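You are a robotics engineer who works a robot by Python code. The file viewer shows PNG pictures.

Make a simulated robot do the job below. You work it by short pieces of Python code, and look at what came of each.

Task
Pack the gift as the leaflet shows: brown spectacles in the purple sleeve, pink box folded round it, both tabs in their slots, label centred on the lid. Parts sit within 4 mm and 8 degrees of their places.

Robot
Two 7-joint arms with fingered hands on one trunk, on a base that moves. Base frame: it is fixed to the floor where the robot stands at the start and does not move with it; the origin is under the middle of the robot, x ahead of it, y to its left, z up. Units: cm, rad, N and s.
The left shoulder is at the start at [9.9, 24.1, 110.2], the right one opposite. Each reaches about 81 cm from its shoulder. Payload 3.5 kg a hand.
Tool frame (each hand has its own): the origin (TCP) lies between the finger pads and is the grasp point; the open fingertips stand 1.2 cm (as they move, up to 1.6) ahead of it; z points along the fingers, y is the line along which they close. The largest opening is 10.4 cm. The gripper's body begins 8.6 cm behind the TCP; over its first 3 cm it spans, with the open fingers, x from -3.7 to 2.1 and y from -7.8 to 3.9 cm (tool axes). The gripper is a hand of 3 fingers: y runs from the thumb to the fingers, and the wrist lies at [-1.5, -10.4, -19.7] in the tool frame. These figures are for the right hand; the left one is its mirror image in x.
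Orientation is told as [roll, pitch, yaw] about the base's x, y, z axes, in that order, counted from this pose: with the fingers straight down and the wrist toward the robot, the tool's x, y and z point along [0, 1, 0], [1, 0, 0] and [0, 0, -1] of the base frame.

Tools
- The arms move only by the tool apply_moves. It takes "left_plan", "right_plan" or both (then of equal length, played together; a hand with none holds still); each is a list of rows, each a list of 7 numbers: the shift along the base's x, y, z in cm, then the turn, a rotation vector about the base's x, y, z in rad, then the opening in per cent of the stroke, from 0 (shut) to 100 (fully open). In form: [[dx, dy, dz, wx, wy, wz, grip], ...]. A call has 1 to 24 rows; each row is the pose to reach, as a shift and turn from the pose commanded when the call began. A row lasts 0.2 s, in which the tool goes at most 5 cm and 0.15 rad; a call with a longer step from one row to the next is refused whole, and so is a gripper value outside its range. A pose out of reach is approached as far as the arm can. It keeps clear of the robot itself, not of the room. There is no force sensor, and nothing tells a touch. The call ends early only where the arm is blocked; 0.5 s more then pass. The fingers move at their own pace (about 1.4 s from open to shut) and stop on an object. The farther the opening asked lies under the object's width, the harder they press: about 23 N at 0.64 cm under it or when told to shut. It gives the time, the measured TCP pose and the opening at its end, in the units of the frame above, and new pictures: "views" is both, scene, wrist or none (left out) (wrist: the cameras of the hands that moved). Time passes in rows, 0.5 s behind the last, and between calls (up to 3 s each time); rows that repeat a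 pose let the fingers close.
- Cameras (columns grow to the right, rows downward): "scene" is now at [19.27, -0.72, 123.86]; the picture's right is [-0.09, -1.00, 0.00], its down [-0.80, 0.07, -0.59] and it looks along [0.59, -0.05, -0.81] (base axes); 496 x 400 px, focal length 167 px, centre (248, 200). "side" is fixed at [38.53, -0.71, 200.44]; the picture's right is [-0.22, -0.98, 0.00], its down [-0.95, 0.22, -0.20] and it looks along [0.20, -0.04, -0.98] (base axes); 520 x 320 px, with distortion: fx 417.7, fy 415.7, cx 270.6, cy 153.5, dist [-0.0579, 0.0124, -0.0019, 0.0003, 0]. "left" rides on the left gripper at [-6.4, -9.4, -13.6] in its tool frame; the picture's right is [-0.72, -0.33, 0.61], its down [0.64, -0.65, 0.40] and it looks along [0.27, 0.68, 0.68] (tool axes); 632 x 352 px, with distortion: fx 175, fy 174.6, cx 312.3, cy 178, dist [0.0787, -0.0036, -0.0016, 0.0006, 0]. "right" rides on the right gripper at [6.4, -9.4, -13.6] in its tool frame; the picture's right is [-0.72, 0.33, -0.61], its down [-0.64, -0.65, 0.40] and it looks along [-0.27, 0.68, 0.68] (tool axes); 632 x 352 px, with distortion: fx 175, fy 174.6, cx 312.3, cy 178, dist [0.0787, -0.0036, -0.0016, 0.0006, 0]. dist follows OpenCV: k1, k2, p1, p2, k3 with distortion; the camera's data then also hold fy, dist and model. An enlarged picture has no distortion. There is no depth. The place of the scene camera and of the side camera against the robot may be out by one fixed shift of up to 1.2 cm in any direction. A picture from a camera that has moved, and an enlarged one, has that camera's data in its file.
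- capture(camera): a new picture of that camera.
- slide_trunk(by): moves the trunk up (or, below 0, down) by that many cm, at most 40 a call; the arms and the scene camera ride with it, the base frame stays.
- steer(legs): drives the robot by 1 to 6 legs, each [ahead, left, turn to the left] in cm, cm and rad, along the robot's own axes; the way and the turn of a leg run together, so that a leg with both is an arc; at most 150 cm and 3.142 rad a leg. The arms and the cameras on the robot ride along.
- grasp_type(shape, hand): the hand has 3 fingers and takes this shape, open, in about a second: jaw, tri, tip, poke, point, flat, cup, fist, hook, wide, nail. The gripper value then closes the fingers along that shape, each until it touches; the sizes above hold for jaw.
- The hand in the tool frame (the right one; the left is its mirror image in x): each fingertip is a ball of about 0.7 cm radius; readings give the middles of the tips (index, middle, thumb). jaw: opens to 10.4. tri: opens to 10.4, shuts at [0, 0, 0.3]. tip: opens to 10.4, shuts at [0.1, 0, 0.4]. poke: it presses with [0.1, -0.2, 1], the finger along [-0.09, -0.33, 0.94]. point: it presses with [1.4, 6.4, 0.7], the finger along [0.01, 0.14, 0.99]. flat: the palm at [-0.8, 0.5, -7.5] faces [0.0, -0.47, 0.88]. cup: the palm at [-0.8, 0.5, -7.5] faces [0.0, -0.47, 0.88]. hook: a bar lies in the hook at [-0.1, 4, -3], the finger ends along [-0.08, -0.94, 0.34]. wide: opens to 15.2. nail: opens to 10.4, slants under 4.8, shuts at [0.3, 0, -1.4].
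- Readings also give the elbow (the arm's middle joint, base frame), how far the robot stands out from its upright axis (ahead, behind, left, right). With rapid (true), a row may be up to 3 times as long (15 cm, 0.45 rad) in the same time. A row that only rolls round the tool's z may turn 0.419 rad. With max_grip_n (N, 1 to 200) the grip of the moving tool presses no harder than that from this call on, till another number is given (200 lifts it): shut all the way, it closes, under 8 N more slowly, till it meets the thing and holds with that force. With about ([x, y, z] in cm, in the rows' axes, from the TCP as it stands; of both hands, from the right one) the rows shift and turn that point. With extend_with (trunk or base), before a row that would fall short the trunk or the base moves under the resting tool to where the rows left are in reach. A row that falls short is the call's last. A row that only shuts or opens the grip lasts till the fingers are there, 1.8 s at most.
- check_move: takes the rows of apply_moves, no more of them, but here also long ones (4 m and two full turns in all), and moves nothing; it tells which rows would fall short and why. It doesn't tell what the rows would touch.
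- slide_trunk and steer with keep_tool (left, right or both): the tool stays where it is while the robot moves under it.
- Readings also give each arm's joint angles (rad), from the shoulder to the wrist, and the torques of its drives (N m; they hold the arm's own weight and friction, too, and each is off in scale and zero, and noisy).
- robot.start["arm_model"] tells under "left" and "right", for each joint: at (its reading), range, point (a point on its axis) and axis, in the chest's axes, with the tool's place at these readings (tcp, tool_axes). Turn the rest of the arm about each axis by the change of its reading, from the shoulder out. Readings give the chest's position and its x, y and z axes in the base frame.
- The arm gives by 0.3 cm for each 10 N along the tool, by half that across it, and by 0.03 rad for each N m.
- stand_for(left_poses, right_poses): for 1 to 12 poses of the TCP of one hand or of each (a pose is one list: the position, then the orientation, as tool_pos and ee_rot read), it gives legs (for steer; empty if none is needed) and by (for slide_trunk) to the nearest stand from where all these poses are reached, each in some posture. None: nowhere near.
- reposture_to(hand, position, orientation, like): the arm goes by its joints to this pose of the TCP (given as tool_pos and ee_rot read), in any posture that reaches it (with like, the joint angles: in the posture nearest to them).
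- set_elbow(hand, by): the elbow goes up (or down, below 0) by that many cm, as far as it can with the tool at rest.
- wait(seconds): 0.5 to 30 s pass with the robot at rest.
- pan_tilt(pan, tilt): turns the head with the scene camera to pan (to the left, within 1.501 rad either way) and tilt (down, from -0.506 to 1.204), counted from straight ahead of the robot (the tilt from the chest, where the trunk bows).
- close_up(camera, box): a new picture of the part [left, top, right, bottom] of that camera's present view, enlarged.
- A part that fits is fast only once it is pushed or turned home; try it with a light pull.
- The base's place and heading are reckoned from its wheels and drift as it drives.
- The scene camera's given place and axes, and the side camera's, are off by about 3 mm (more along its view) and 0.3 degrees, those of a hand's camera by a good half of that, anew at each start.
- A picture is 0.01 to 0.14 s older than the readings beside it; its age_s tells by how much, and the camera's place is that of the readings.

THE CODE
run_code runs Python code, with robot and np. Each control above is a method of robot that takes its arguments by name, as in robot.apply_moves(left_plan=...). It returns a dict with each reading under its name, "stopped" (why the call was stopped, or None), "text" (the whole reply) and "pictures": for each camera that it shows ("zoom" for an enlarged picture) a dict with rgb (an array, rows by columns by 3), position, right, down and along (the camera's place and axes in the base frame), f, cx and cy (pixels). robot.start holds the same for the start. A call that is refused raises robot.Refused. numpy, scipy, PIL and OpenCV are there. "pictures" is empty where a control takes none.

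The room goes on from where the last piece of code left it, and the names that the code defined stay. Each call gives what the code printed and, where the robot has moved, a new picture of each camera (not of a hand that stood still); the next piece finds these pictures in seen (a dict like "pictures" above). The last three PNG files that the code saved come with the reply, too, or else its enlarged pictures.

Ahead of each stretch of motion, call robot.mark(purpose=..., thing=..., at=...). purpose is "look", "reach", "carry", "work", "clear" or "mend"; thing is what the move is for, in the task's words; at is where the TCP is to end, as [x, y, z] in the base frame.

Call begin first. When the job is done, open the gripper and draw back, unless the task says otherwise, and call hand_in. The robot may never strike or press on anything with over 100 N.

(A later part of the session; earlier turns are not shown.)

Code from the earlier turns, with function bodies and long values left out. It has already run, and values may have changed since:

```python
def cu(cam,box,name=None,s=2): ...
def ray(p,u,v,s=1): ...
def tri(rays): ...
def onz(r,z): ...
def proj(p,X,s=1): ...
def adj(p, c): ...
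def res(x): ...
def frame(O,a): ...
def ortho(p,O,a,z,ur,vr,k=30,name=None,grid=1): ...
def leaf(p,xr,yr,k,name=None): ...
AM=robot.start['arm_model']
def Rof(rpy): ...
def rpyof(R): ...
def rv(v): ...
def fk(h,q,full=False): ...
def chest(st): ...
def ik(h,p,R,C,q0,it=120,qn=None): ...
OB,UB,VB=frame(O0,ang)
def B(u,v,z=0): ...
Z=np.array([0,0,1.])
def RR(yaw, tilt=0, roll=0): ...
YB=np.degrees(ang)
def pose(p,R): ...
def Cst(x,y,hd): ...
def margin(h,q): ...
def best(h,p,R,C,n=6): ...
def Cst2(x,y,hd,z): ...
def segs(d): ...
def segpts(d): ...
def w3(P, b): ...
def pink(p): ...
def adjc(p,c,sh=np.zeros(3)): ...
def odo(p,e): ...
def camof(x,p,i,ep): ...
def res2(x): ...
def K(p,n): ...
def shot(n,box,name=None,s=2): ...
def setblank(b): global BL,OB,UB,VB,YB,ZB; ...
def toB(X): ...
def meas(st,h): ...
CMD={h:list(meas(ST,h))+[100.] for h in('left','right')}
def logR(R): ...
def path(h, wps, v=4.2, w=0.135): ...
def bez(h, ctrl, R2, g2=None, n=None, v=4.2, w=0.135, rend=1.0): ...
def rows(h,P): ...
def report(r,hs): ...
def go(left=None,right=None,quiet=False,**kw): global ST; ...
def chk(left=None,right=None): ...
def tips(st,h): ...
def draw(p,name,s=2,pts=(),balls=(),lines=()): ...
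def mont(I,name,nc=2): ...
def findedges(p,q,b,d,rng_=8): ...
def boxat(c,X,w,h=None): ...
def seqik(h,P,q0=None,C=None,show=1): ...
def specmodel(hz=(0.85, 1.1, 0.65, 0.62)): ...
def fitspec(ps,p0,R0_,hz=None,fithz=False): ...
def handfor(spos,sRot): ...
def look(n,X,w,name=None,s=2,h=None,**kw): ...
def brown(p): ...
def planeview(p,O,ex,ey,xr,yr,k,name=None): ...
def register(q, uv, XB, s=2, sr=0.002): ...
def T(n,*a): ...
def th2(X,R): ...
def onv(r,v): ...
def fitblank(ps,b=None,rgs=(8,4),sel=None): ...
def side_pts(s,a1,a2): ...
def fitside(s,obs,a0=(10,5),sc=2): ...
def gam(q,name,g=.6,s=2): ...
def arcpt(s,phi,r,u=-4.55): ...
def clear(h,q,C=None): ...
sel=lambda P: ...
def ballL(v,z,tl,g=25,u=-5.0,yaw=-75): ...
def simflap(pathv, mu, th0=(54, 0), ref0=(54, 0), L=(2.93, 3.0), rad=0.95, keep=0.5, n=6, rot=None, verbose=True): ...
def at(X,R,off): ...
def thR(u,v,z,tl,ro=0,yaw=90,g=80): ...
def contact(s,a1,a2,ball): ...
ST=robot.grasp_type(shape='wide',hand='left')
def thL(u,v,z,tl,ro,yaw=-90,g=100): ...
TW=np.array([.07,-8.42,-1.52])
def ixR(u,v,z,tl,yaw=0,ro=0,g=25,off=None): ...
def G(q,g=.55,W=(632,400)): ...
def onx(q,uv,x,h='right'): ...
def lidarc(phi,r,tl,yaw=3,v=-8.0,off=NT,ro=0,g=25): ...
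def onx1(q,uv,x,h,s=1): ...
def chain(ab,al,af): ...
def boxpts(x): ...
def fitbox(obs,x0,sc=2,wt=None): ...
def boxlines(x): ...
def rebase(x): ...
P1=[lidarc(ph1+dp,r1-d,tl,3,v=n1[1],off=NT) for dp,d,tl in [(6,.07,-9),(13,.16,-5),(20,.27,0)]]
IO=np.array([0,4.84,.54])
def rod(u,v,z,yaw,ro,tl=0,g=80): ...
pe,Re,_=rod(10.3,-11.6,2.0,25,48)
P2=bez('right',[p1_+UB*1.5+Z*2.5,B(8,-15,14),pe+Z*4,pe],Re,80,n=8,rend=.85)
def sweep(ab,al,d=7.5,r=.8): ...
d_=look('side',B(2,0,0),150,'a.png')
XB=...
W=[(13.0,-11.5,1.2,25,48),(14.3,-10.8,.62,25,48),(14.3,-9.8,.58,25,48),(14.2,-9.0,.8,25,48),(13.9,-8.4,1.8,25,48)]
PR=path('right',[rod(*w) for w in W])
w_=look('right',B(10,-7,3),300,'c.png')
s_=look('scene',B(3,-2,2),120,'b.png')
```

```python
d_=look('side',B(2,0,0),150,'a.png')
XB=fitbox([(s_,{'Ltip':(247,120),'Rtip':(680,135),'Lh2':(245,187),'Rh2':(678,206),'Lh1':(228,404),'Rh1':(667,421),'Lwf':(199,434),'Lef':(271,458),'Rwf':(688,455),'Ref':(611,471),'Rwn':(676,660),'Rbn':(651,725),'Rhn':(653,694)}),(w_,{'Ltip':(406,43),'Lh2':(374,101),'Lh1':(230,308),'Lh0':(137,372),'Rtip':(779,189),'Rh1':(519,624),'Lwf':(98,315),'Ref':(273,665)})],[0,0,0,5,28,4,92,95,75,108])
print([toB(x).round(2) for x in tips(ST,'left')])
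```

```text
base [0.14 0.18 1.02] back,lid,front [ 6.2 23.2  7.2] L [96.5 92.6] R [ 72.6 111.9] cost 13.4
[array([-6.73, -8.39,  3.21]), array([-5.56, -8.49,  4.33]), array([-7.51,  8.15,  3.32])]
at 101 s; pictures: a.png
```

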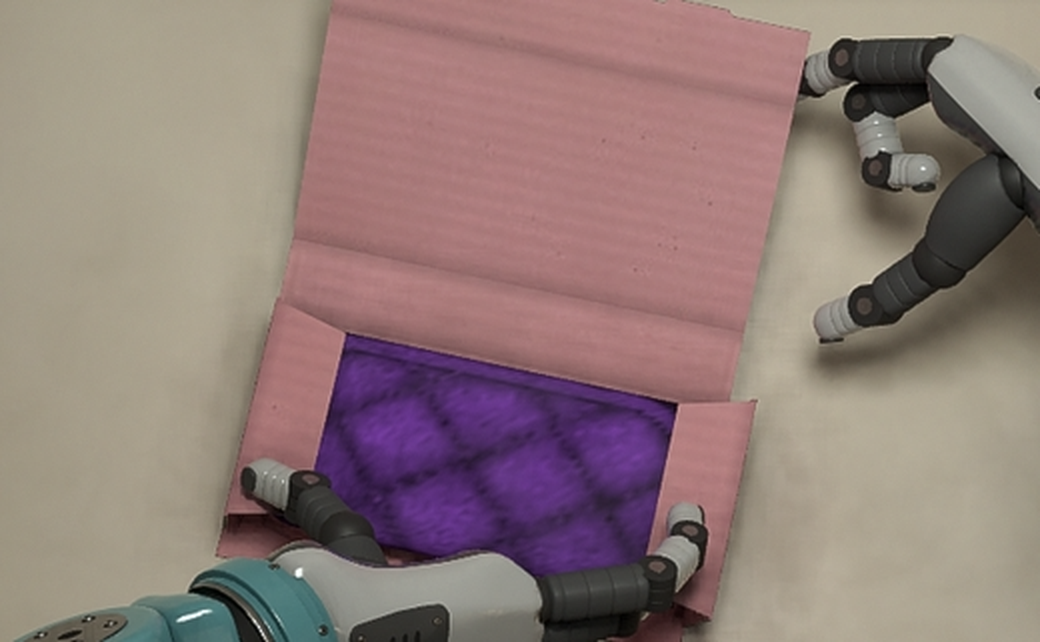

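```python
XB=rebase(XB);print(toB(tips(ST,'right')[0]),toB(CMD['right'][0]+CMD['right'][1]@IO))
W=[]
for th,rr,v,yw,ro in [(30,12.5,-8.7,26,47),(44,11.7,-8.65,28,45),(58,11.1,-8.55,31,42),(72,10.7,-8.4,35,39),(86,10.5,-8.25,40,34),(99,10.4,-8.1,46,29),(110,10.3,-8.1,51,24),(119,10.2,-8.1,56,19)]:
    W.append((rr*np.cos(np.radians(th)),v,rr*np.sin(np.radians(th)),yw,ro))
PR=path('right',[rod(*w) for w in W]);print(len(PR))
robot.mark(purpose='work',thing='back wall and lid of the pink box (fold over)',at=[float(a) for a in PR[-1][0]])
r=go(right=PR)
print('tipsR',[toB(x).round(2) for x in tips(ST,'right')]);print('tipsL',[toB(x).round(2) for x in tips(ST,'left')])
d_=look('side',B(-4,0,5),130,'a.png');s_=look('scene',B(-4,0,6),130,'b.png')
w_=look('right',B(-4,-8,5),400,'c.png')
```

```text
[12.53 -8.76  4.01] [12.33 -8.6   3.86]
9
t 102.9 stopped None
right tcp [ 56.27 -16.12  94.74] inB [ -7.35 -12.37   9.48] err [ 0.08 -0.21  0.05] roterr [-0.09 -0.25 -0.28] w 8.36 
  tips [[-0.12, 4.93, 0.42], [-0.89, -0.46, -4.66], [0.02, -5.01, 0.26]] 
  q [1.431, 0.855, -1.501, 2.208, 1.244, -0.857, 0.665] tau [9.93, 0.02, 4.94, 1.73, 0.16, 0.51, 0.03] elbow [35.16, -50.8, 113.81]
tipsR [array([-4.59, -8.29,  9.06]), array([ -5.68, -14.08,  13.6 ]), array([-10.25, -16.45,   9.23])]
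tipsL [array([-7.11, -8.69,  3.24]), array([-5.86, -8.55,  4.31]), array([-7.45,  8.05,  3.23])]
at 103 s; pictures: scene, right, side, a.png, b.png, c.png
```

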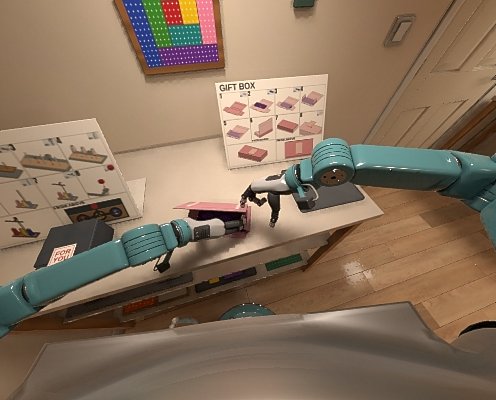

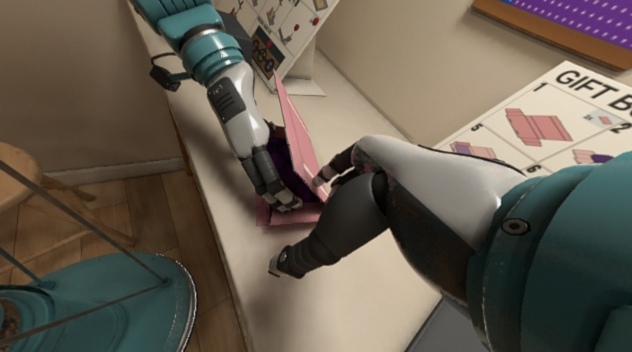

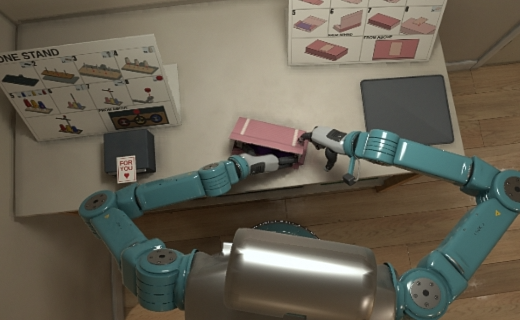

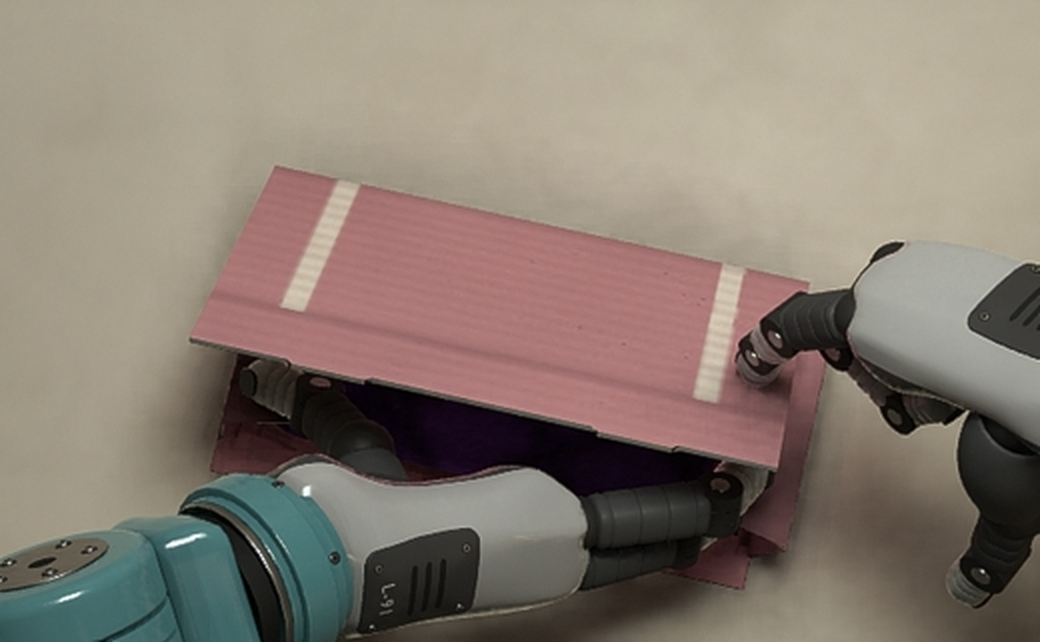

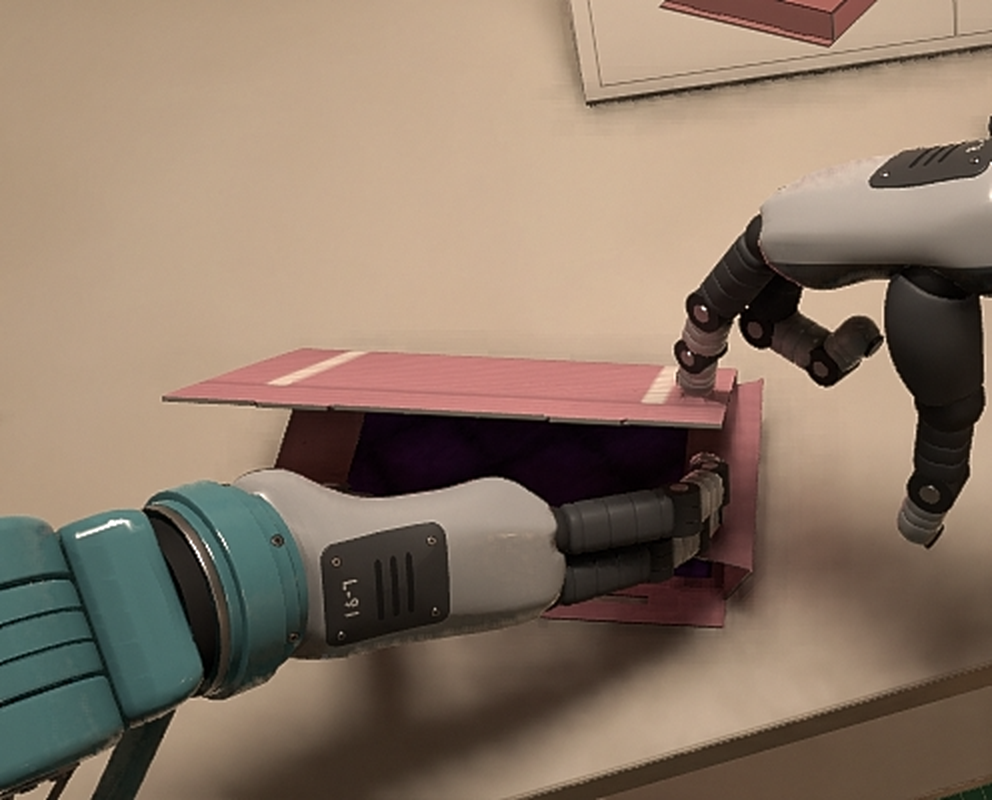

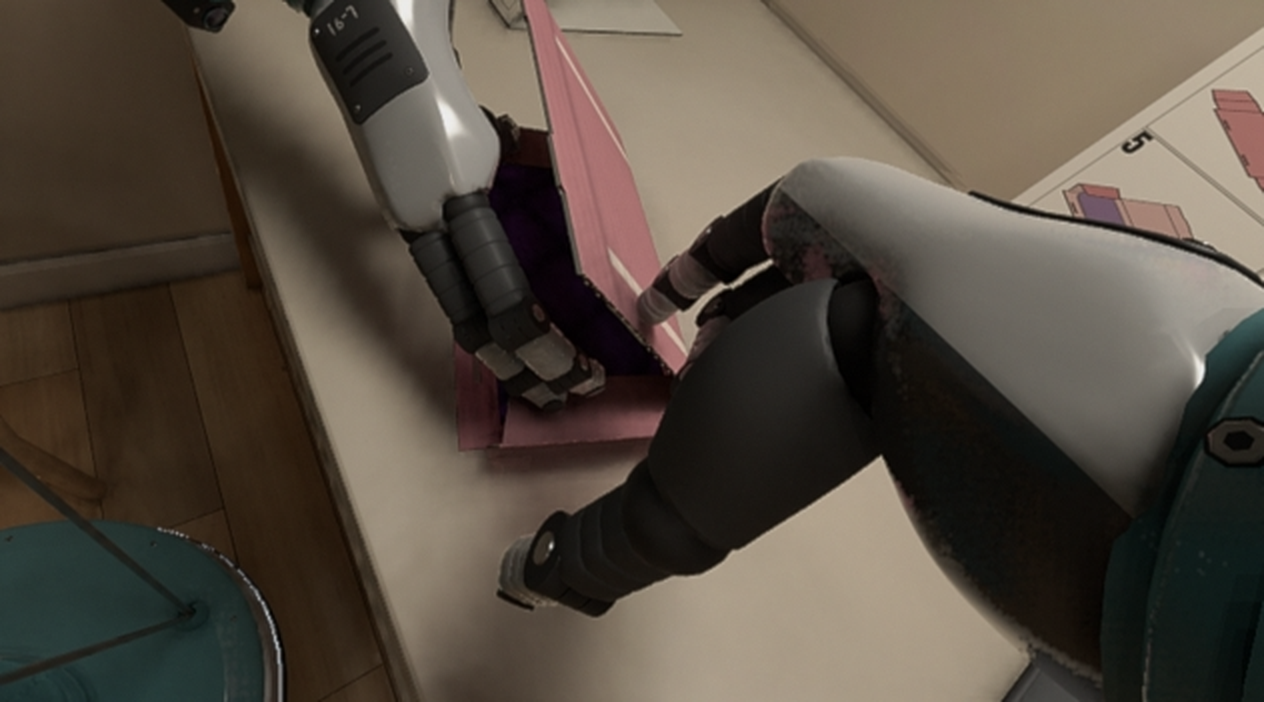

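```python
XB=fitbox([(s_,{'Ltip':(163,399),'Rtip':(721,427),'Lh1':(302,349),'Rh1':(737,370),'Rwf':(762,379),'Rwn':(752,573),'Rbn':(723,627),'Rhn':(725,598)}),(d_,{'Ltip':(190,339),'Rtip':(778,467),'Lh1':(276,166),'Rh1':(810,282),'Rwn':(787,550),'Rbn':(744,588),'Lbn':(210,469),'Lh2':(212,292),'Rh2':(789,409)}),(w_,{'Rtip':(583,278),'Rbn':(459,450),'Rwn':(500,446)})],[0,0,0,70,70,4,96,93,73,111])
print(chain(*XB[3:6]));draw(d_,'a.png',2,lines=boxlines(XB));
l_=look('left',B(-3,5,5),400,'c.png',lines=boxlines(XB))
```

```text
base [-0.08  0.06 -0.34] back,lid,front [88.6 43.   8.6] L [96. 93.] R [ 68.2 111. ] cost 10.0
[[ 0.    0.  ]
 [ 0.08  3.3 ]
 [-6.36 10.56]
 [-8.66 12.48]]
at 103 s; pictures: a.png, c.png
```

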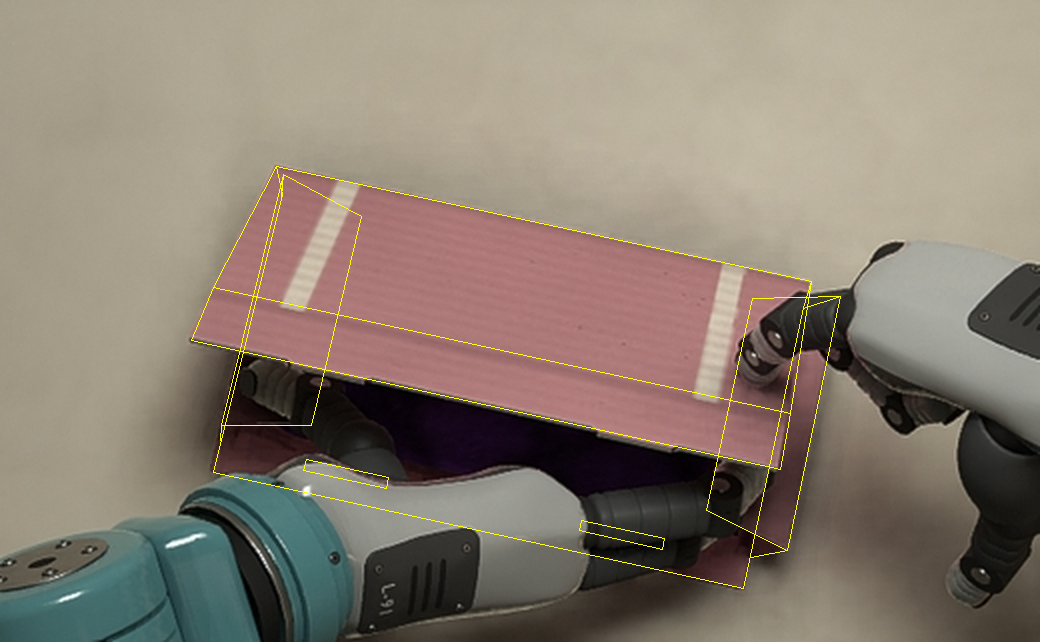

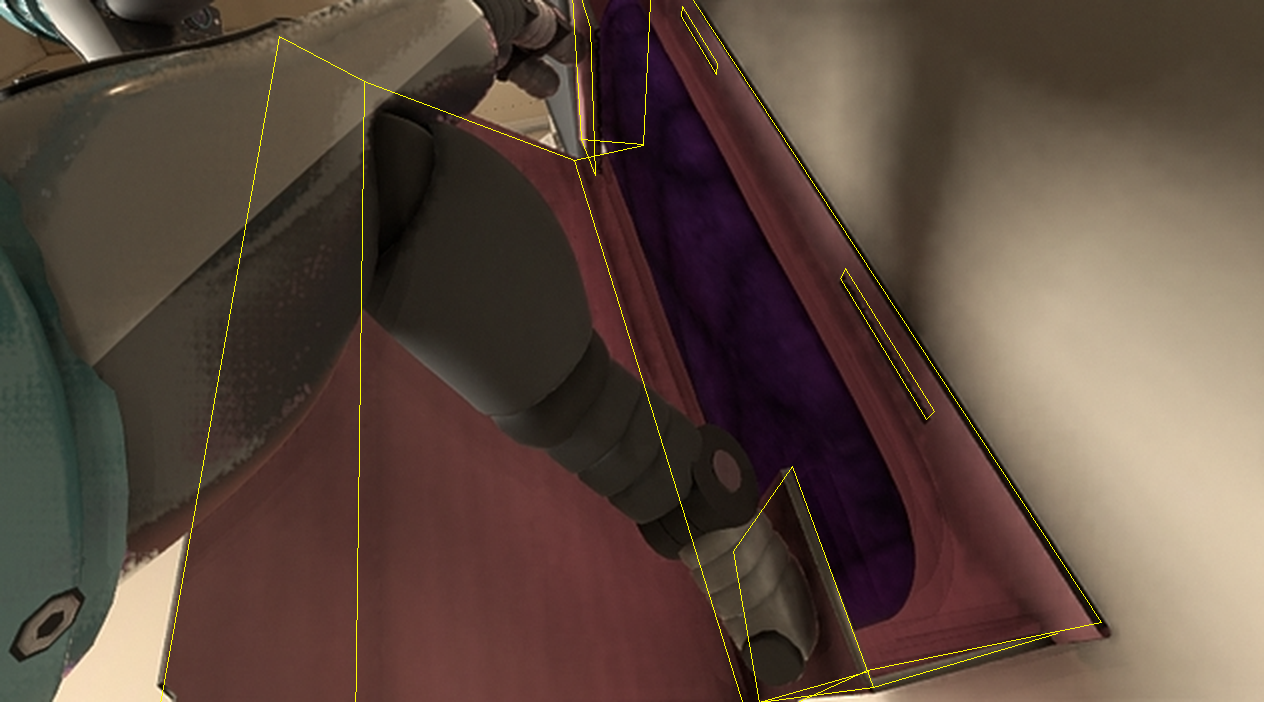

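```python
XB=rebase(XB)
pc,Rc,_=CMD['right'];b0=toB(pc+Rc@IO);print('right ball cmd',b0,'left thumb cmd',toB(CMD['left'][0]+CMD['left'][1]@TW))
h1=np.array([.05,3.3]);rel=b0[[0,2]]-h1;r0=np.linalg.norm(rel);a0=np.degrees(np.arctan2(rel[1],rel[0]));print(r0,a0)
def lidball(beta,yw,ro,du=0,dz=0):
    dp=48.4-beta;rr=r0-.7*np.radians(dp)*.6;a=np.radians(a0+dp);return rod(h1[0]+rr*np.cos(a)+du,b0[1],h1[1]+rr*np.sin(a)+dz,yw,ro)
RA=[lidball(42,58,17),lidball(36,60,15)]
RB=[lidball(35,60,15),lidball(33.5,60,15,-.05),lidball(30,61,14,-.15),lidball(23,62,13,-.3),lidball(15,63,12,-.45),lidball(9,64,11,-.55),lidball(5,65,10,-.6)]
for p,R,g in RA+RB: print(toB(p+R@IO).round(2),end=' ')
t0=toB(CMD['left'][0]+CMD['left'][1]@TW);yl=np.degrees(np.arctan2(*(CMD['left'][1]@[0,1,0])[[1,0]]))-YB;print('\n',yl)
pl,Rl,_=CMD['left']
LB_=[(pl+UB*du+VB*dv+Z*dz,Rl,100) for du,dv,dz in [(-.25,0,1.25),(-1.7,.1,2.5),(-4.2,.5,3.1)]]
def tipsW(g):
    w=15.2*g/100;y=w/2+.76;return np.array([-.6,y-.05,np.interp(w,[0,8.3,10.4,15.2],[.4,.45,.3,-1.4])]),np.array([0,-y,np.interp(w,[0,8.3,10.4,15.2],[.3,.28,.2,-1.55])])
def thW(u,v,z,tl,ro,yaw,g):
    R=RR(YB+yaw,tl,ro);return (at(B(u,v,z),R,tipsW(g)[1]),R,g)
for yw,ro in [(0,0),(-10,0),(0,-12),(-10,-12),(0,12)]:
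    for a in [(-12.6,5,5.5,0,ro,yw,65),(-10.4,5,1.2,18,ro,yw,54)]:
        p,R,g=thW(*a);bb=best('left',p,R,chest(ST));print(a,None if bb is None else (round(bb[0],2),bb[1].round(2),clear('left',bb[1])['disp']))
print(AM['left']['range'])
```

```text
right ball cmd [-4.82 -8.19  8.92] left thumb cmd [-6.97  8.15  2.87]
7.435358547848861 130.88729386615861
[-5.38 -8.19  8.31] [-5.84 -8.19  7.69] [-5.91 -8.19  7.58] [-6.06 -8.19  7.42] [-6.38 -8.19  7.03] [-6.89 -8.19  6.22] [-7.32 -8.19  5.25] [-7.54 -8.19  4.51] [-7.63 -8.19  4.01] 
 -87.81023490206913
(-12.6, 5, 5.5, 0, 0, 0, 65) (np.float64(0.14), array([ 1.1 ,  0.73, -1.3 ,  2.37,  0.52, -1.62,  1.3 ]), (7.2, 'elbow'))
(-10.4, 5, 1.2, 18, 0, 0, 54) (np.float64(0.11), array([ 0.55,  0.69, -1.05,  2.4 , -0.13, -1.45,  1.08]), (3.7, 'elbow'))
(-12.6, 5, 5.5, 0, 0, -10, 65) (np.float64(0.15), array([ 0.83,  0.66, -0.99,  2.36,  0.49, -1.62,  0.93]), (2.5, 'elbow'))
(-10.4, 5, 1.2, 18, 0, -10, 54) (np.float64(0.11), array([ 0.37,  0.66, -0.82,  2.4 , -0.01, -1.27,  0.79]), (6.6, 'elbow'))
(-12.6, 5, 5.5, 0, -12, 0, 65) (np.float64(0.13), array([ 0.99,  0.87, -1.18,  2.38,  0.58, -1.36,  1.31]), (7.4, 'elbow'))
(-10.4, 5, 1.2, 18, -12, 0, 54) (np.float64(0.11), array([ 0.25,  0.66, -0.7 ,  2.4 , -0.02, -1.21,  0.98]), (7.8, 'fore'))
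(-12.6, 5, 5.5, 0, -12, -10, 65) (np.float64(0.17), array([ 1.15,  0.91, -1.34,  2.34,  0.69, -1.18,  1.2 ]), (10.0, 'elbow'))
(-10.4, 5, 1.2, 18, -12, -10, 54) (np.float64(0.14), array([ 0.58,  0.91, -1.03,  2.37,  0.1 , -1.02,  1.18]), (6.4, 'elbow'))
(-12.6, 5, 5.5, 0, 12, 0, 65) (np.float64(0.19), array([ 1.51,  0.59, -1.73,  2.32,  0.63, -1.7 ,  1.53]), (14.6, 'elbow'))
(-10.4, 5, 1.2, 18, 12, 0, 54) (np.float64(0.15), array([ 0.49,  0.52, -1.04,  2.36, -0.3 , -1.62,  0.82]), (3.9, 'elbow'))
[[-1.15192, 2.96706], [-0.40143, 2.56563], [-2.56563, 2.56563], [0.03491, 2.51327], [-2.86234, 2.86234], [-2.00713, 2.00713], [-3.00197, 3.00197]]
at 103 s; pictures: none, as the robot has not moved
```

```python
pe,Re,ge=thW(-12.7,5,6.0,0,-8,-5,65)
save=list(CMD['left']);CMD['left']=list(LB_[-1])
LC=bez('left',[LB_[-1][0]-UB*5+VB*3+Z*2,pe+Z*3-UB*2,pe],Re,65,rend=1.)
CMD['left']=save
for p,R,g in LB_+LC:
    a,b_=tipsW(g);print(round(g),toB(p+R@a).round(1),toB(p+R@b_).round(1))
F=[thW(-12.3,5,3,8,-8,-5,62),thW(-10.4,5,1.2,18,-8,-5,54)]
cp,cR=chest(ST)
for dz in (0,7):
    print('dz',dz);C=(cp+[0,0,dz],cR);q=np.array(ST['left_joint angles'])
    for i,(p,R,g) in enumerate(LB_+LC+F):
        q,e1,e2=ik('left',p,R,C,q)
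        if i%2==0 or i>=len(LB_+LC):print(i,q.round(2),round(e1,2),(C[1]@fk('left',q,True)[2][3]+C[0]).round(0),clear('left',q,C)['disp'])
chk(left=LB_+LC+F,right=RA[1:]+RB)
```

```text
100 [-6.9 -8.6  4. ] [-7.3  8.1  4.1]
100 [-8.4 -8.5  5.2] [-8.7  8.2  5.3]
100 [-10.9  -8.1   5.8] [-11.2   8.6   5.9]
97 [-10.5  -7.5   6.5] [-12.5   8.6   5.8]
95 [-10.1  -6.8   7.1] [-13.7   8.6   5.7]
92 [-9.7 -5.9  7.6] [-14.7   8.6   5.8]
89 [-9.2 -4.9  8.2] [-15.6   8.6   5.9]
87 [-8.5 -3.7  8.7] [-16.1   8.5   6.2]
84 [-7.5 -2.5  9. ] [-16.2   8.4   6.5]
81 [-6.4 -1.5  9.1] [-16.    8.2   6.7]
78 [-5.3 -0.4  9.1] [-15.6   7.8   6.8]
76 [-4.2  0.5  8.8] [-15.1   7.3   6.8]
73 [-3.3  1.3  8.3] [-14.5   6.8   6.7]
70 [-2.5  2.1  7.6] [-13.9   6.2   6.5]
68 [-1.9  2.8  6.8] [-13.3   5.6   6.3]
65 [-1.4  3.4  6. ] [-12.7   5.    6. ]
dz 0
0 [ 0.66  0.84 -1.13  2.33  0.37 -0.76 -0.51] 0.0 [ 52.  38. 101.] (4.8, 'elbow')
2 [ 0.59  0.91 -1.1   2.49  0.3  -0.83 -0.46] 0.01 [ 51.  40. 102.] (6.4, 'elbow')
4 [ 0.54  0.88 -1.04  2.49  0.27 -0.92 -0.23] 1.66 [ 50.  39. 100.] (6.2, 'elbow')
6 [ 0.58  0.86 -1.03  2.49  0.28 -1.02  0.03] 3.01 [ 51.  38. 101.] (5.6, 'elbow')
8 [ 0.74  0.87 -1.08  2.49  0.36 -1.15  0.33] 3.25 [ 54.  38. 102.] (5.3, 'elbow')
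10 [ 0.88  0.87 -1.14  2.49  0.43 -1.27  0.62] 2.1 [ 56.  37. 104.] (6.0, 'elbow')
12 [ 0.92  0.85 -1.12  2.49  0.48 -1.38  0.86] 0.36 [ 56.  37. 105.] (6.2, 'elbow')
14 [ 0.9   0.81 -1.06  2.42  0.55 -1.45  1.03] 0.0 [ 56.  36. 104.] (5.4, 'elbow')
16 [ 0.76  0.83 -1.09  2.41  0.31 -1.34  1.17] 0.01 [ 54.  37. 102.] (4.7, 'elbow')
17 [ 0.63  0.86 -1.12  2.4  -0.01 -1.2   1.24] 0.01 [ 52.  38. 101.] (5.2, 'elbow')
dz 7
0 [ 0.54  0.8  -1.16  2.14  0.24 -0.58 -0.54] 0.01 [ 50.  37. 106.] (8.9, 'fore')
2 [ 0.44  0.87 -1.13  2.31  0.15 -0.64 -0.49] 0.0 [ 48.  40. 106.] (10.9, 'fore')
4 [ 0.31  0.84 -1.01  2.38  0.1  -0.77 -0.29] 0.0 [ 46.  40. 105.] (12.0, 'fore')
6 [ 0.23  0.81 -0.9   2.44  0.09 -0.9  -0.1 ] 0.0 [ 44.  39. 104.] (13.0, 'fore')
8 [ 0.21  0.76 -0.8   2.47  0.14 -1.05  0.07] 0.0 [ 44.  39. 103.] (12.9, 'elbow')
10 [ 0.23  0.67 -0.71  2.44  0.2  -1.2   0.22] 0.0 [ 44.  36. 102.] (11.9, 'elbow')
12 [ 0.26  0.57 -0.64  2.38  0.25 -1.33  0.36] 0.0 [ 44.  34. 101.] (10.7, 'elbow')
14 [ 0.28  0.48 -0.57  2.3   0.28 -1.44  0.5 ] 0.0 [44. 31. 99.] (9.9, 'elbow')
16 [ 0.14  0.47 -0.55  2.26  0.13 -1.23  0.59] 0.01 [41. 32. 99.] (11.7, 'fore')
17 [ 0.02  0.46 -0.54  2.21 -0.05 -0.95  0.63] 0.01 [37. 33. 99.] (12.1, 'fore')
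18 rows; left hand would fall short: row 4, 5, 6, 7, 8, 9, 10, 11, 12, 13, 14 (row 4: joint 4 at its end (1 is at the shoulder); short by 0.6 cm and 0.07 rad; another posture of the arm reaches the last pose; with extend_with the robot looks for a place from which the rows are in reach)
left fingertips at the last pose, as now bent (base frame): [[71.1, -4.7, 92.3], [72.0, -3.3, 91.9], [57.3, 3.2, 87.3]]
right fingertips at the last pose, as now bent (base frame): [[57.9, -12.2, 89.4], [54.8, -16.8, 94.2], [50.2, -18.4, 89.5]]
at 103 s; pictures: scene, side
```

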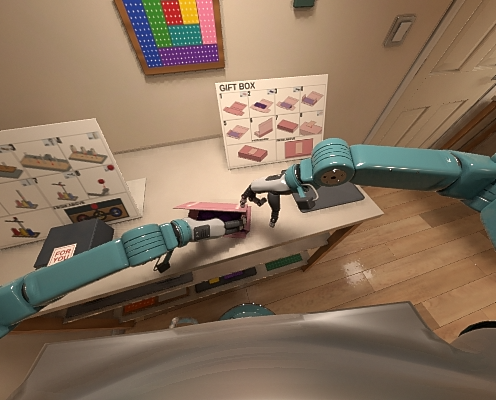

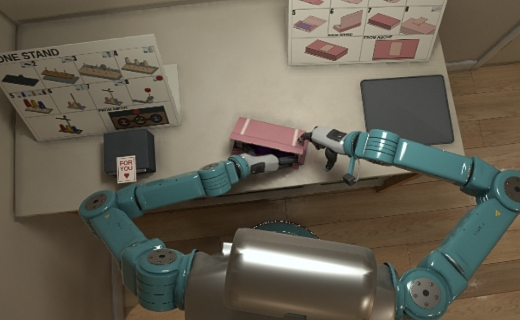

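```python
before={h:meas(ST,h) for h in('left','right')}
robot.mark(purpose='reach',thing='front wall of the pink box (make room for the left elbow)',at=[float(a) for a in before['left'][0]])
ST=robot.slide_trunk(by=9,keep_tool='both');print(ST['text'])
for h in before:
    p,R=meas(ST,h);print(h,'moved',(p-before[h][0]).round(2),np.degrees(logR(R@before[h][1].T)).round(2),'err',(p-CMD[h][0]).round(2))
d_=look('side',B(-4,0,5),130,'a.png');s_=look('scene',B(-4,0,6),110,'b.png')
```

```text
t: 105.0
left_tool_pos: [62.63, -5.82, 87.66]
left_ee_rot: [0.842, -0.028, -1.975]
left_gripper_width: 15.18
left_shape: wide
left_fingertips: [[-0.61, 8.34, -1.4], [1.06, 8.29, -1.27], [-0.05, -8.38, -1.67]]
left_joint angles: [0.525, 0.754, -1.21, 1.988, 0.251, -0.469, -0.552]
left_joint torques: [3.01, 4.57, 2.71, 1.0, 0.56, -0.73, 0.0]
left_elbow: [48.79, 36.42, 107.17]
right_tool_pos: [56.17, -15.99, 94.56]
right_ee_rot: [0.329, -0.003, 0.537]
right_gripper_width: 8.32
right_shape: nail
right_fingertips: [[0.02, 4.93, 0.41], [-0.89, -0.46, -4.66], [0.02, -5.01, 0.26]]
right_joint angles: [1.25, 0.785, -1.632, 1.998, 1.143, -0.667, 0.555]
right_joint torques: [10.02, 1.04, 5.2, 2.2, 0.12, 0.57, 0.06]
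right_elbow: [33.66, -48.66, 118.91]
trunk travel left (down, up): [-37.9, 37.5]
robot x, y, heading: [21.31, 0.07, -0.292]
stands out: [44.7, 24.0, 49.7, 49.6]
chest position: [23.7, -0.65, 128.29]
chest axes: [[0.9551, -0.2869, -0.0734], [0.2877, 0.9577, 0.0002], [0.0702, -0.0213, 0.9973]]
head pan, tilt: [-0.091, 0.941]
left moved [-0.05 -0.02 -0.02] [ 0.18 -0.01 -0.12] err [-0.34 -0.06  0.37]
right moved [-0.1   0.13 -0.18] [0.05 0.03 0.  ] err [-0.02 -0.08 -0.13]
at 105 s; pictures: scene, side, a.png, b.png
```

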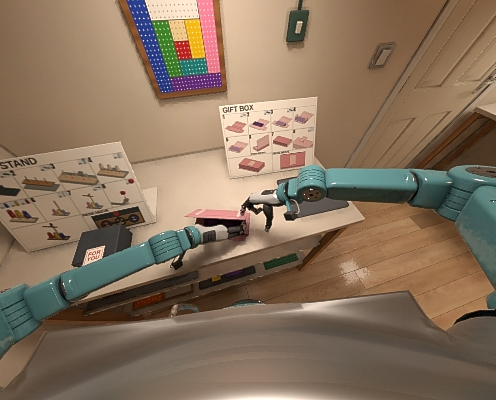

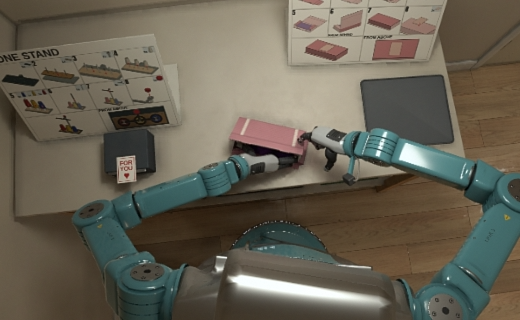

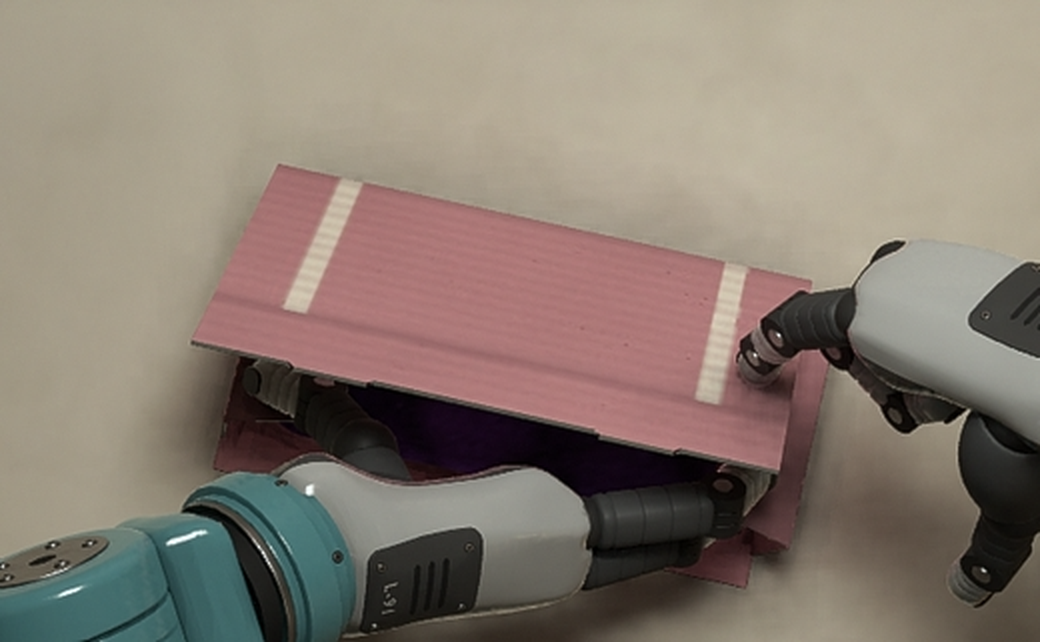

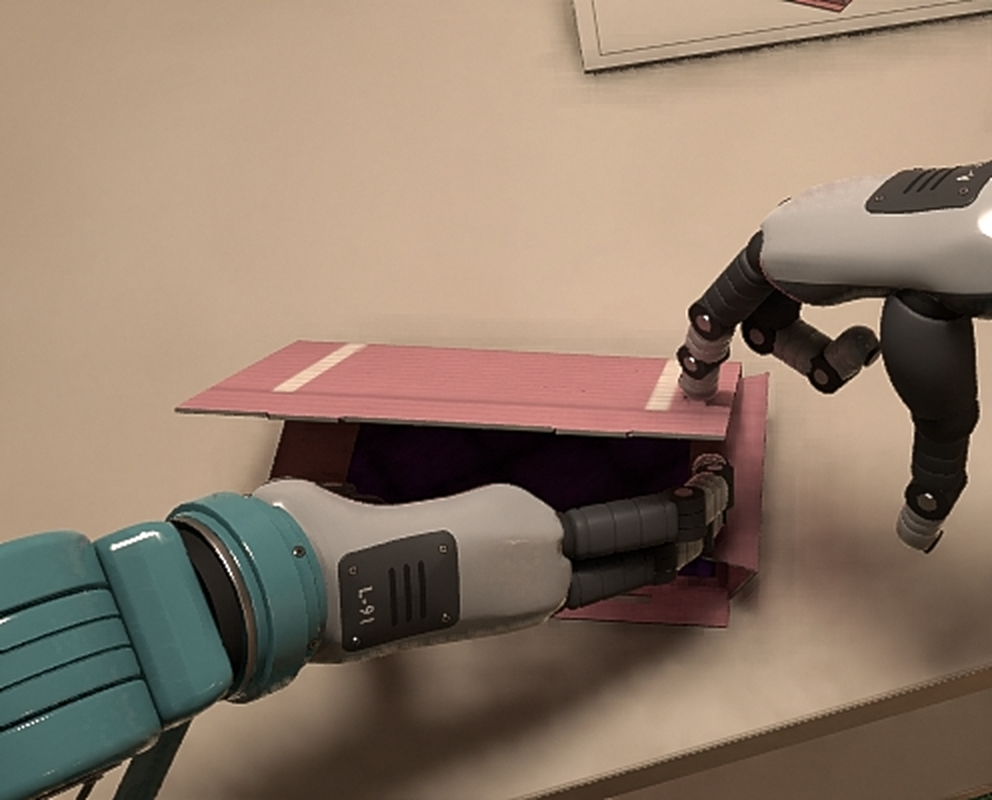

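```python
pl,Rl,_=CMD['left']
LB_=[(pl+UB*du+VB*dv+Z*dz,Rl,100) for du,dv,dz in [(-.25,0,1.25),(-1.7,.1,2.5),(-4.4,.3,3.1),(-7.3,.6,3.7)]]
pe,Re,ge=thW(-12.9,5,6.3,0,-8,-5,65)
save=list(CMD['left']);CMD['left']=list(LB_[-1])
LC=bez('left',[LB_[-1][0]-UB*8+VB*2+Z*2,pe+Z*4-UB*3,pe],Re,65,rend=1.)
CMD['left']=save
bet=[35,34.5,33,30,25,18,11,7,5]
RB=[lidball(b_,60+.6*i,15-.6*i,du) for i,(b_,du) in enumerate(zip(bet,[0,0,-.05,-.12,-.25,-.4,-.5,-.57,-.6]))]
def lidgap(X,beta):
    u,v,z=toB(X);c=chain(90,90-beta,8.6);c[3]+=(c[3]-c[2])*.09;d=[]
    for a,b_ in ((c[1],c[2]),(c[2],c[3])):
        t=np.clip((np.array([u,z])-a)@(b_-a)/((b_-a)@(b_-a)),0,1);d.append(np.linalg.norm(np.array([u,z])-a-t*(b_-a)))
    return np.hypot(min(d),max(0,abs(v)-9.6))
for i,(p,R,g) in enumerate(LB_+LC):
    a,t=tipsW(g);m=a+[1.66,0,.1];be=bet[min(i,len(bet)-1)]
    S=[(a,.75),(m,.75),(t,.75),((m+[0,1.5,-4.2])*[1,.8,1],1.),(np.array([1.2,2.6,-7.8]),1.3),(np.array([.8,-1,-11]),2.2),(np.array([0,-3,-7]),1.9),(t*.5+[0,-1.8,-3],1.)]
    print(i,be,round(g),toB(p+R@a).round(1),toB(p+R@t).round(1),min((round(lidgap(p+R@c,be)-r_,1),j) for j,(c,r_) in enumerate(S)))
chk(left=LB_+LC+F,right=RB)
q=seqik('left',LB_+LC+F,show=3);print(clear('left',q))
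```

```text
0 35 100 [-6.9 -8.6  4. ] [-7.3  8.1  4.1] (np.float64(-0.6), 4)
1 34.5 100 [-8.4 -8.5  5.2] [-8.7  8.2  5.3] (np.float64(-0.3), 3)
2 33 100 [-11.1  -8.3   5.8] [-11.4   8.4   5.9] (np.float64(0.9), 3)
3 30 100 [-14.   -8.    6.4] [-14.3   8.7   6.5] (np.float64(1.5), 1)
4 25 97 [-14.   -7.5   7.1] [-16.    8.6   6.4] (np.float64(0.1), 1)
5 18 95 [-14.   -6.8   7.8] [-17.6   8.6   6.4] (np.float64(1.1), 0)
6 11 92 [-13.9  -5.9   8.5] [-18.9   8.6   6.6] (np.float64(2.6), 0)
7 7 89 [-13.2  -4.7   9.3] [-19.6   8.7   7.1] (np.float64(4.2), 0)
8 5 87 [-11.7  -3.5   9.9] [-19.4   8.7   7.4] (np.float64(5.1), 0)
9 5 84 [-10.1  -2.5  10.1] [-18.8   8.5   7.6] (np.float64(5.2), 0)
10 5 81 [-8.6 -1.5 10.1] [-18.2   8.2   7.6] (np.float64(5.3), 0)
11 5 78 [-7.1 -0.5  9.9] [-17.4   7.7   7.6] (np.float64(5.1), 2)
12 5 76 [-5.7  0.4  9.5] [-16.6   7.2   7.6] (np.float64(4.4), 2)
13 5 73 [-4.4  1.3  9. ] [-15.6   6.7   7.4] (np.float64(3.7), 2)
14 5 70 [-3.3  2.1  8.2] [-14.7   6.2   7.1] (np.float64(2.9), 2)
15 5 68 [-2.3  2.8  7.3] [-13.8   5.6   6.8] (np.float64(2.2), 2)
16 5 65 [-1.6  3.4  6.3] [-12.9   5.    6.3] (np.float64(1.6), 2)
19 rows; every row is in reach
left fingertips at the last pose, as now bent (base frame): [[71.1, -4.7, 92.1], [72.0, -3.3, 91.8], [57.3, 3.3, 87.2]]
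right fingertips at the last pose, as now bent (base frame): [[57.9, -12.2, 89.4], [54.9, -16.9, 94.2], [50.2, -18.5, 89.5]]
0 [62.74 -5.65 88.54] [ 0.54  0.77 -1.21  2.02  0.27 -0.5  -0.55] m 0.49 e 0.02 0.000 elbow [ 49.01  36.67 107.53]
3 [56.62 -2.1  90.99] [ 0.34  0.89 -1.14  2.29  0.1  -0.59 -0.47] m 0.22 e 0.00 0.000 elbow [ 45.26  40.83 108.31]
6 [54.65  0.1  92.16] [ 0.12  0.86 -0.95  2.43  0.01 -0.79 -0.17] m 0.09 e 0.00 0.000 elbow [ 41.25  41.45 106.79]
9 [56.81  1.02 93.66] [ 0.12  0.78 -0.8   2.46  0.12 -1.01  0.08] m 0.06 e 0.00 0.000 elbow [ 41.12  39.83 105.36]
12 [59.97  0.44 93.7 ] [ 0.18  0.63 -0.68  2.37  0.23 -1.22  0.28] m 0.15 e 0.00 0.000 elbow [ 42.04  35.91 103.08]
15 [62.81 -0.44 92.54] [ 0.24  0.47 -0.58  2.22  0.29 -1.38  0.48] m 0.30 e 0.00 0.000 elbow [ 42.75  31.59 101.36]
18 [64.88 -1.03 88.21] [ 0.    0.43 -0.54  2.09 -0.02 -0.88  0.61] m 0.42 e 0.01 0.000 elbow [ 36.33  32.54 100.08]
{'leaf2': (19.5, 'palm'), 'leaf1': (27.1, 'palm'), 'disp': (13.0, 'fore'), 'table': (8.7, 'palm')}
at 105 s; pictures: scene, side
```

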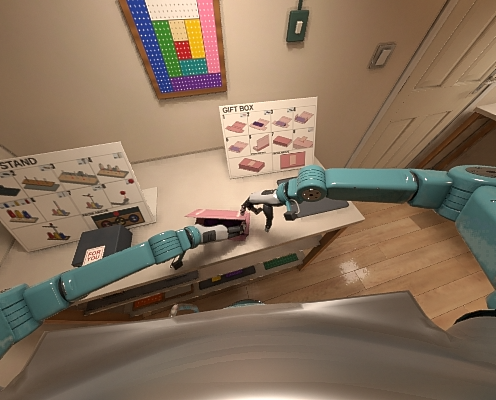

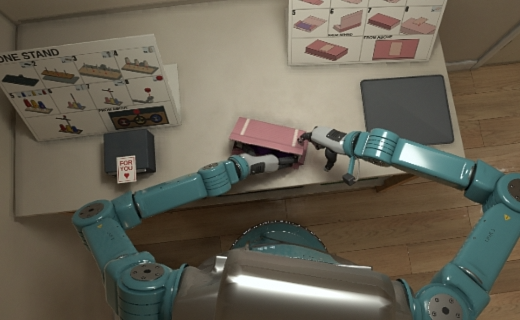

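```python
LB_=[(pl+UB*du+VB*dv+Z*dz,Rl,100) for du,dv,dz in [(-.35,0,1.25),(-2.0,.1,2.4),(-4.7,.3,3.0),(-7.8,.6,3.6)]]
save=list(CMD['left']);CMD['left']=list(LB_[-1])
LC=bez('left',[LB_[-1][0]-UB*8+VB*2+Z*3.5,pe+Z*4-UB*3,pe],Re,65,rend=1.)
CMD['left']=save
bet=[39,38.5,36,33,31,24,16,9,5]
RA=[lidball(43,58,17),lidball(39,59,16)]
RB=[lidball(b_,60+.6*i,15-.6*i,du) for i,(b_,du) in enumerate(zip(bet,[0,0,-.05,-.1,-.15,-.3,-.45,-.55,-.6]))]
gaps=[]
for i,(p,R,g) in enumerate(LB_+LC):
    a,t=tipsW(g);m=a+[1.66,0,.1];be=bet[min(i,len(bet)-1)]
    S=[(a,.75),(m,.75),(t,.75),((m+[0,1.5,-4.2])*[1,.8,1],1.),(np.array([1.2,2.6,-7.8]),1.3),(np.array([.8,-1,-11]),2.2),(np.array([0,-3,-7]),1.9),(t*.5+[0,-1.8,-3],1.)]
    gaps.append(min(float(round(lidgap(p+R@c,be)-r_,1)) for c,r_ in S))
print(gaps)
rr=chk(left=LB_+LC,right=RB)
if min(gaps)>0 and 'every row is in reach' in rr['text']:
    robot.mark(purpose='work',thing='lid of the pink box (close over the dust flaps)',at=[float(a) for a in RB[-1][0]])
    r=go(left=[tuple(CMD['left'])]*2+LB_+LC,right=RA+RB)
    print('tipsR',[toB(x).round(2) for x in tips(ST,'right')]);print('tipsL',[toB(x).round(2) for x in tips(ST,'left')])
    d_=look('side',B(-5,0,3),130,'a.png');s_=look('scene',B(-5,0,3),90,'b.png');l_=look('left',B(-7,0,2),420,'c.png')
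```

```text
[0.3, 0.7, 1.7, 2.5, 1.6, 0.8, 2.3, 4.3, 5.7, 5.7, 5.6, 5.4, 4.6, 3.8, 3.0, 2.2, 1.6]
17 rows; every row is in reach
left fingertips at the last pose, as now bent (base frame): [[70.3, -5.1, 93.2], [71.1, -3.7, 92.9], [56.2, 3.8, 93.4]]
right fingertips at the last pose, as now bent (base frame): [[57.9, -12.2, 89.4], [54.9, -16.9, 94.2], [50.2, -18.5, 89.5]]
t 109.5 stopped None
left tcp [63.41 -0.55 91.83] inB [-7.39  4.65  6.57] err [-0.1   0.18  0.05] roterr [-0.32  0.06  0.04] w 9.52 
  tips [[-0.65, 5.32, 0.33], [1.02, 5.58, 0.34], [-0.01, -5.06, 0.44]] 
  q [0.239, 0.424, -0.539, 2.168, 0.295, -1.408, 0.545] tau [4.82, 1.68, 3.35, 5.79, -0.06, 0.54, -0.08] elbow [42.46, 30.62, 100.97]
right tcp [ 54.13 -15.37  89.94] inB [ -9.45 -12.71   4.68] err [ 0.1  -0.16  0.14] roterr [ 0.2  -0.06 -0.14] w 8.65 
  tips [[-0.02, 4.84, 0.47], [-0.89, -0.46, -4.66], [0.02, -5.01, 0.26]] 
  q [1.171, 0.742, -1.691, 2.005, 0.92, -0.675, 0.504] tau [9.78, 0.96, 4.39, 1.95, 0.05, 0.56, -0.02] elbow [33.9, -47.92, 117.01]
tipsR [array([-7.43, -8.31,  4.23]), array([ -8.1 , -13.87,   9.1 ]), array([-11.65, -17.21,   4.41])]
tipsL [array([-2.15,  3.5 ,  6.35]), array([-1.75,  5.13,  6.1 ]), array([-12.44,   5.02,   6.13])]
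at 109 s; pictures: scene, right, left, side, a.png, b.png, c.png
```

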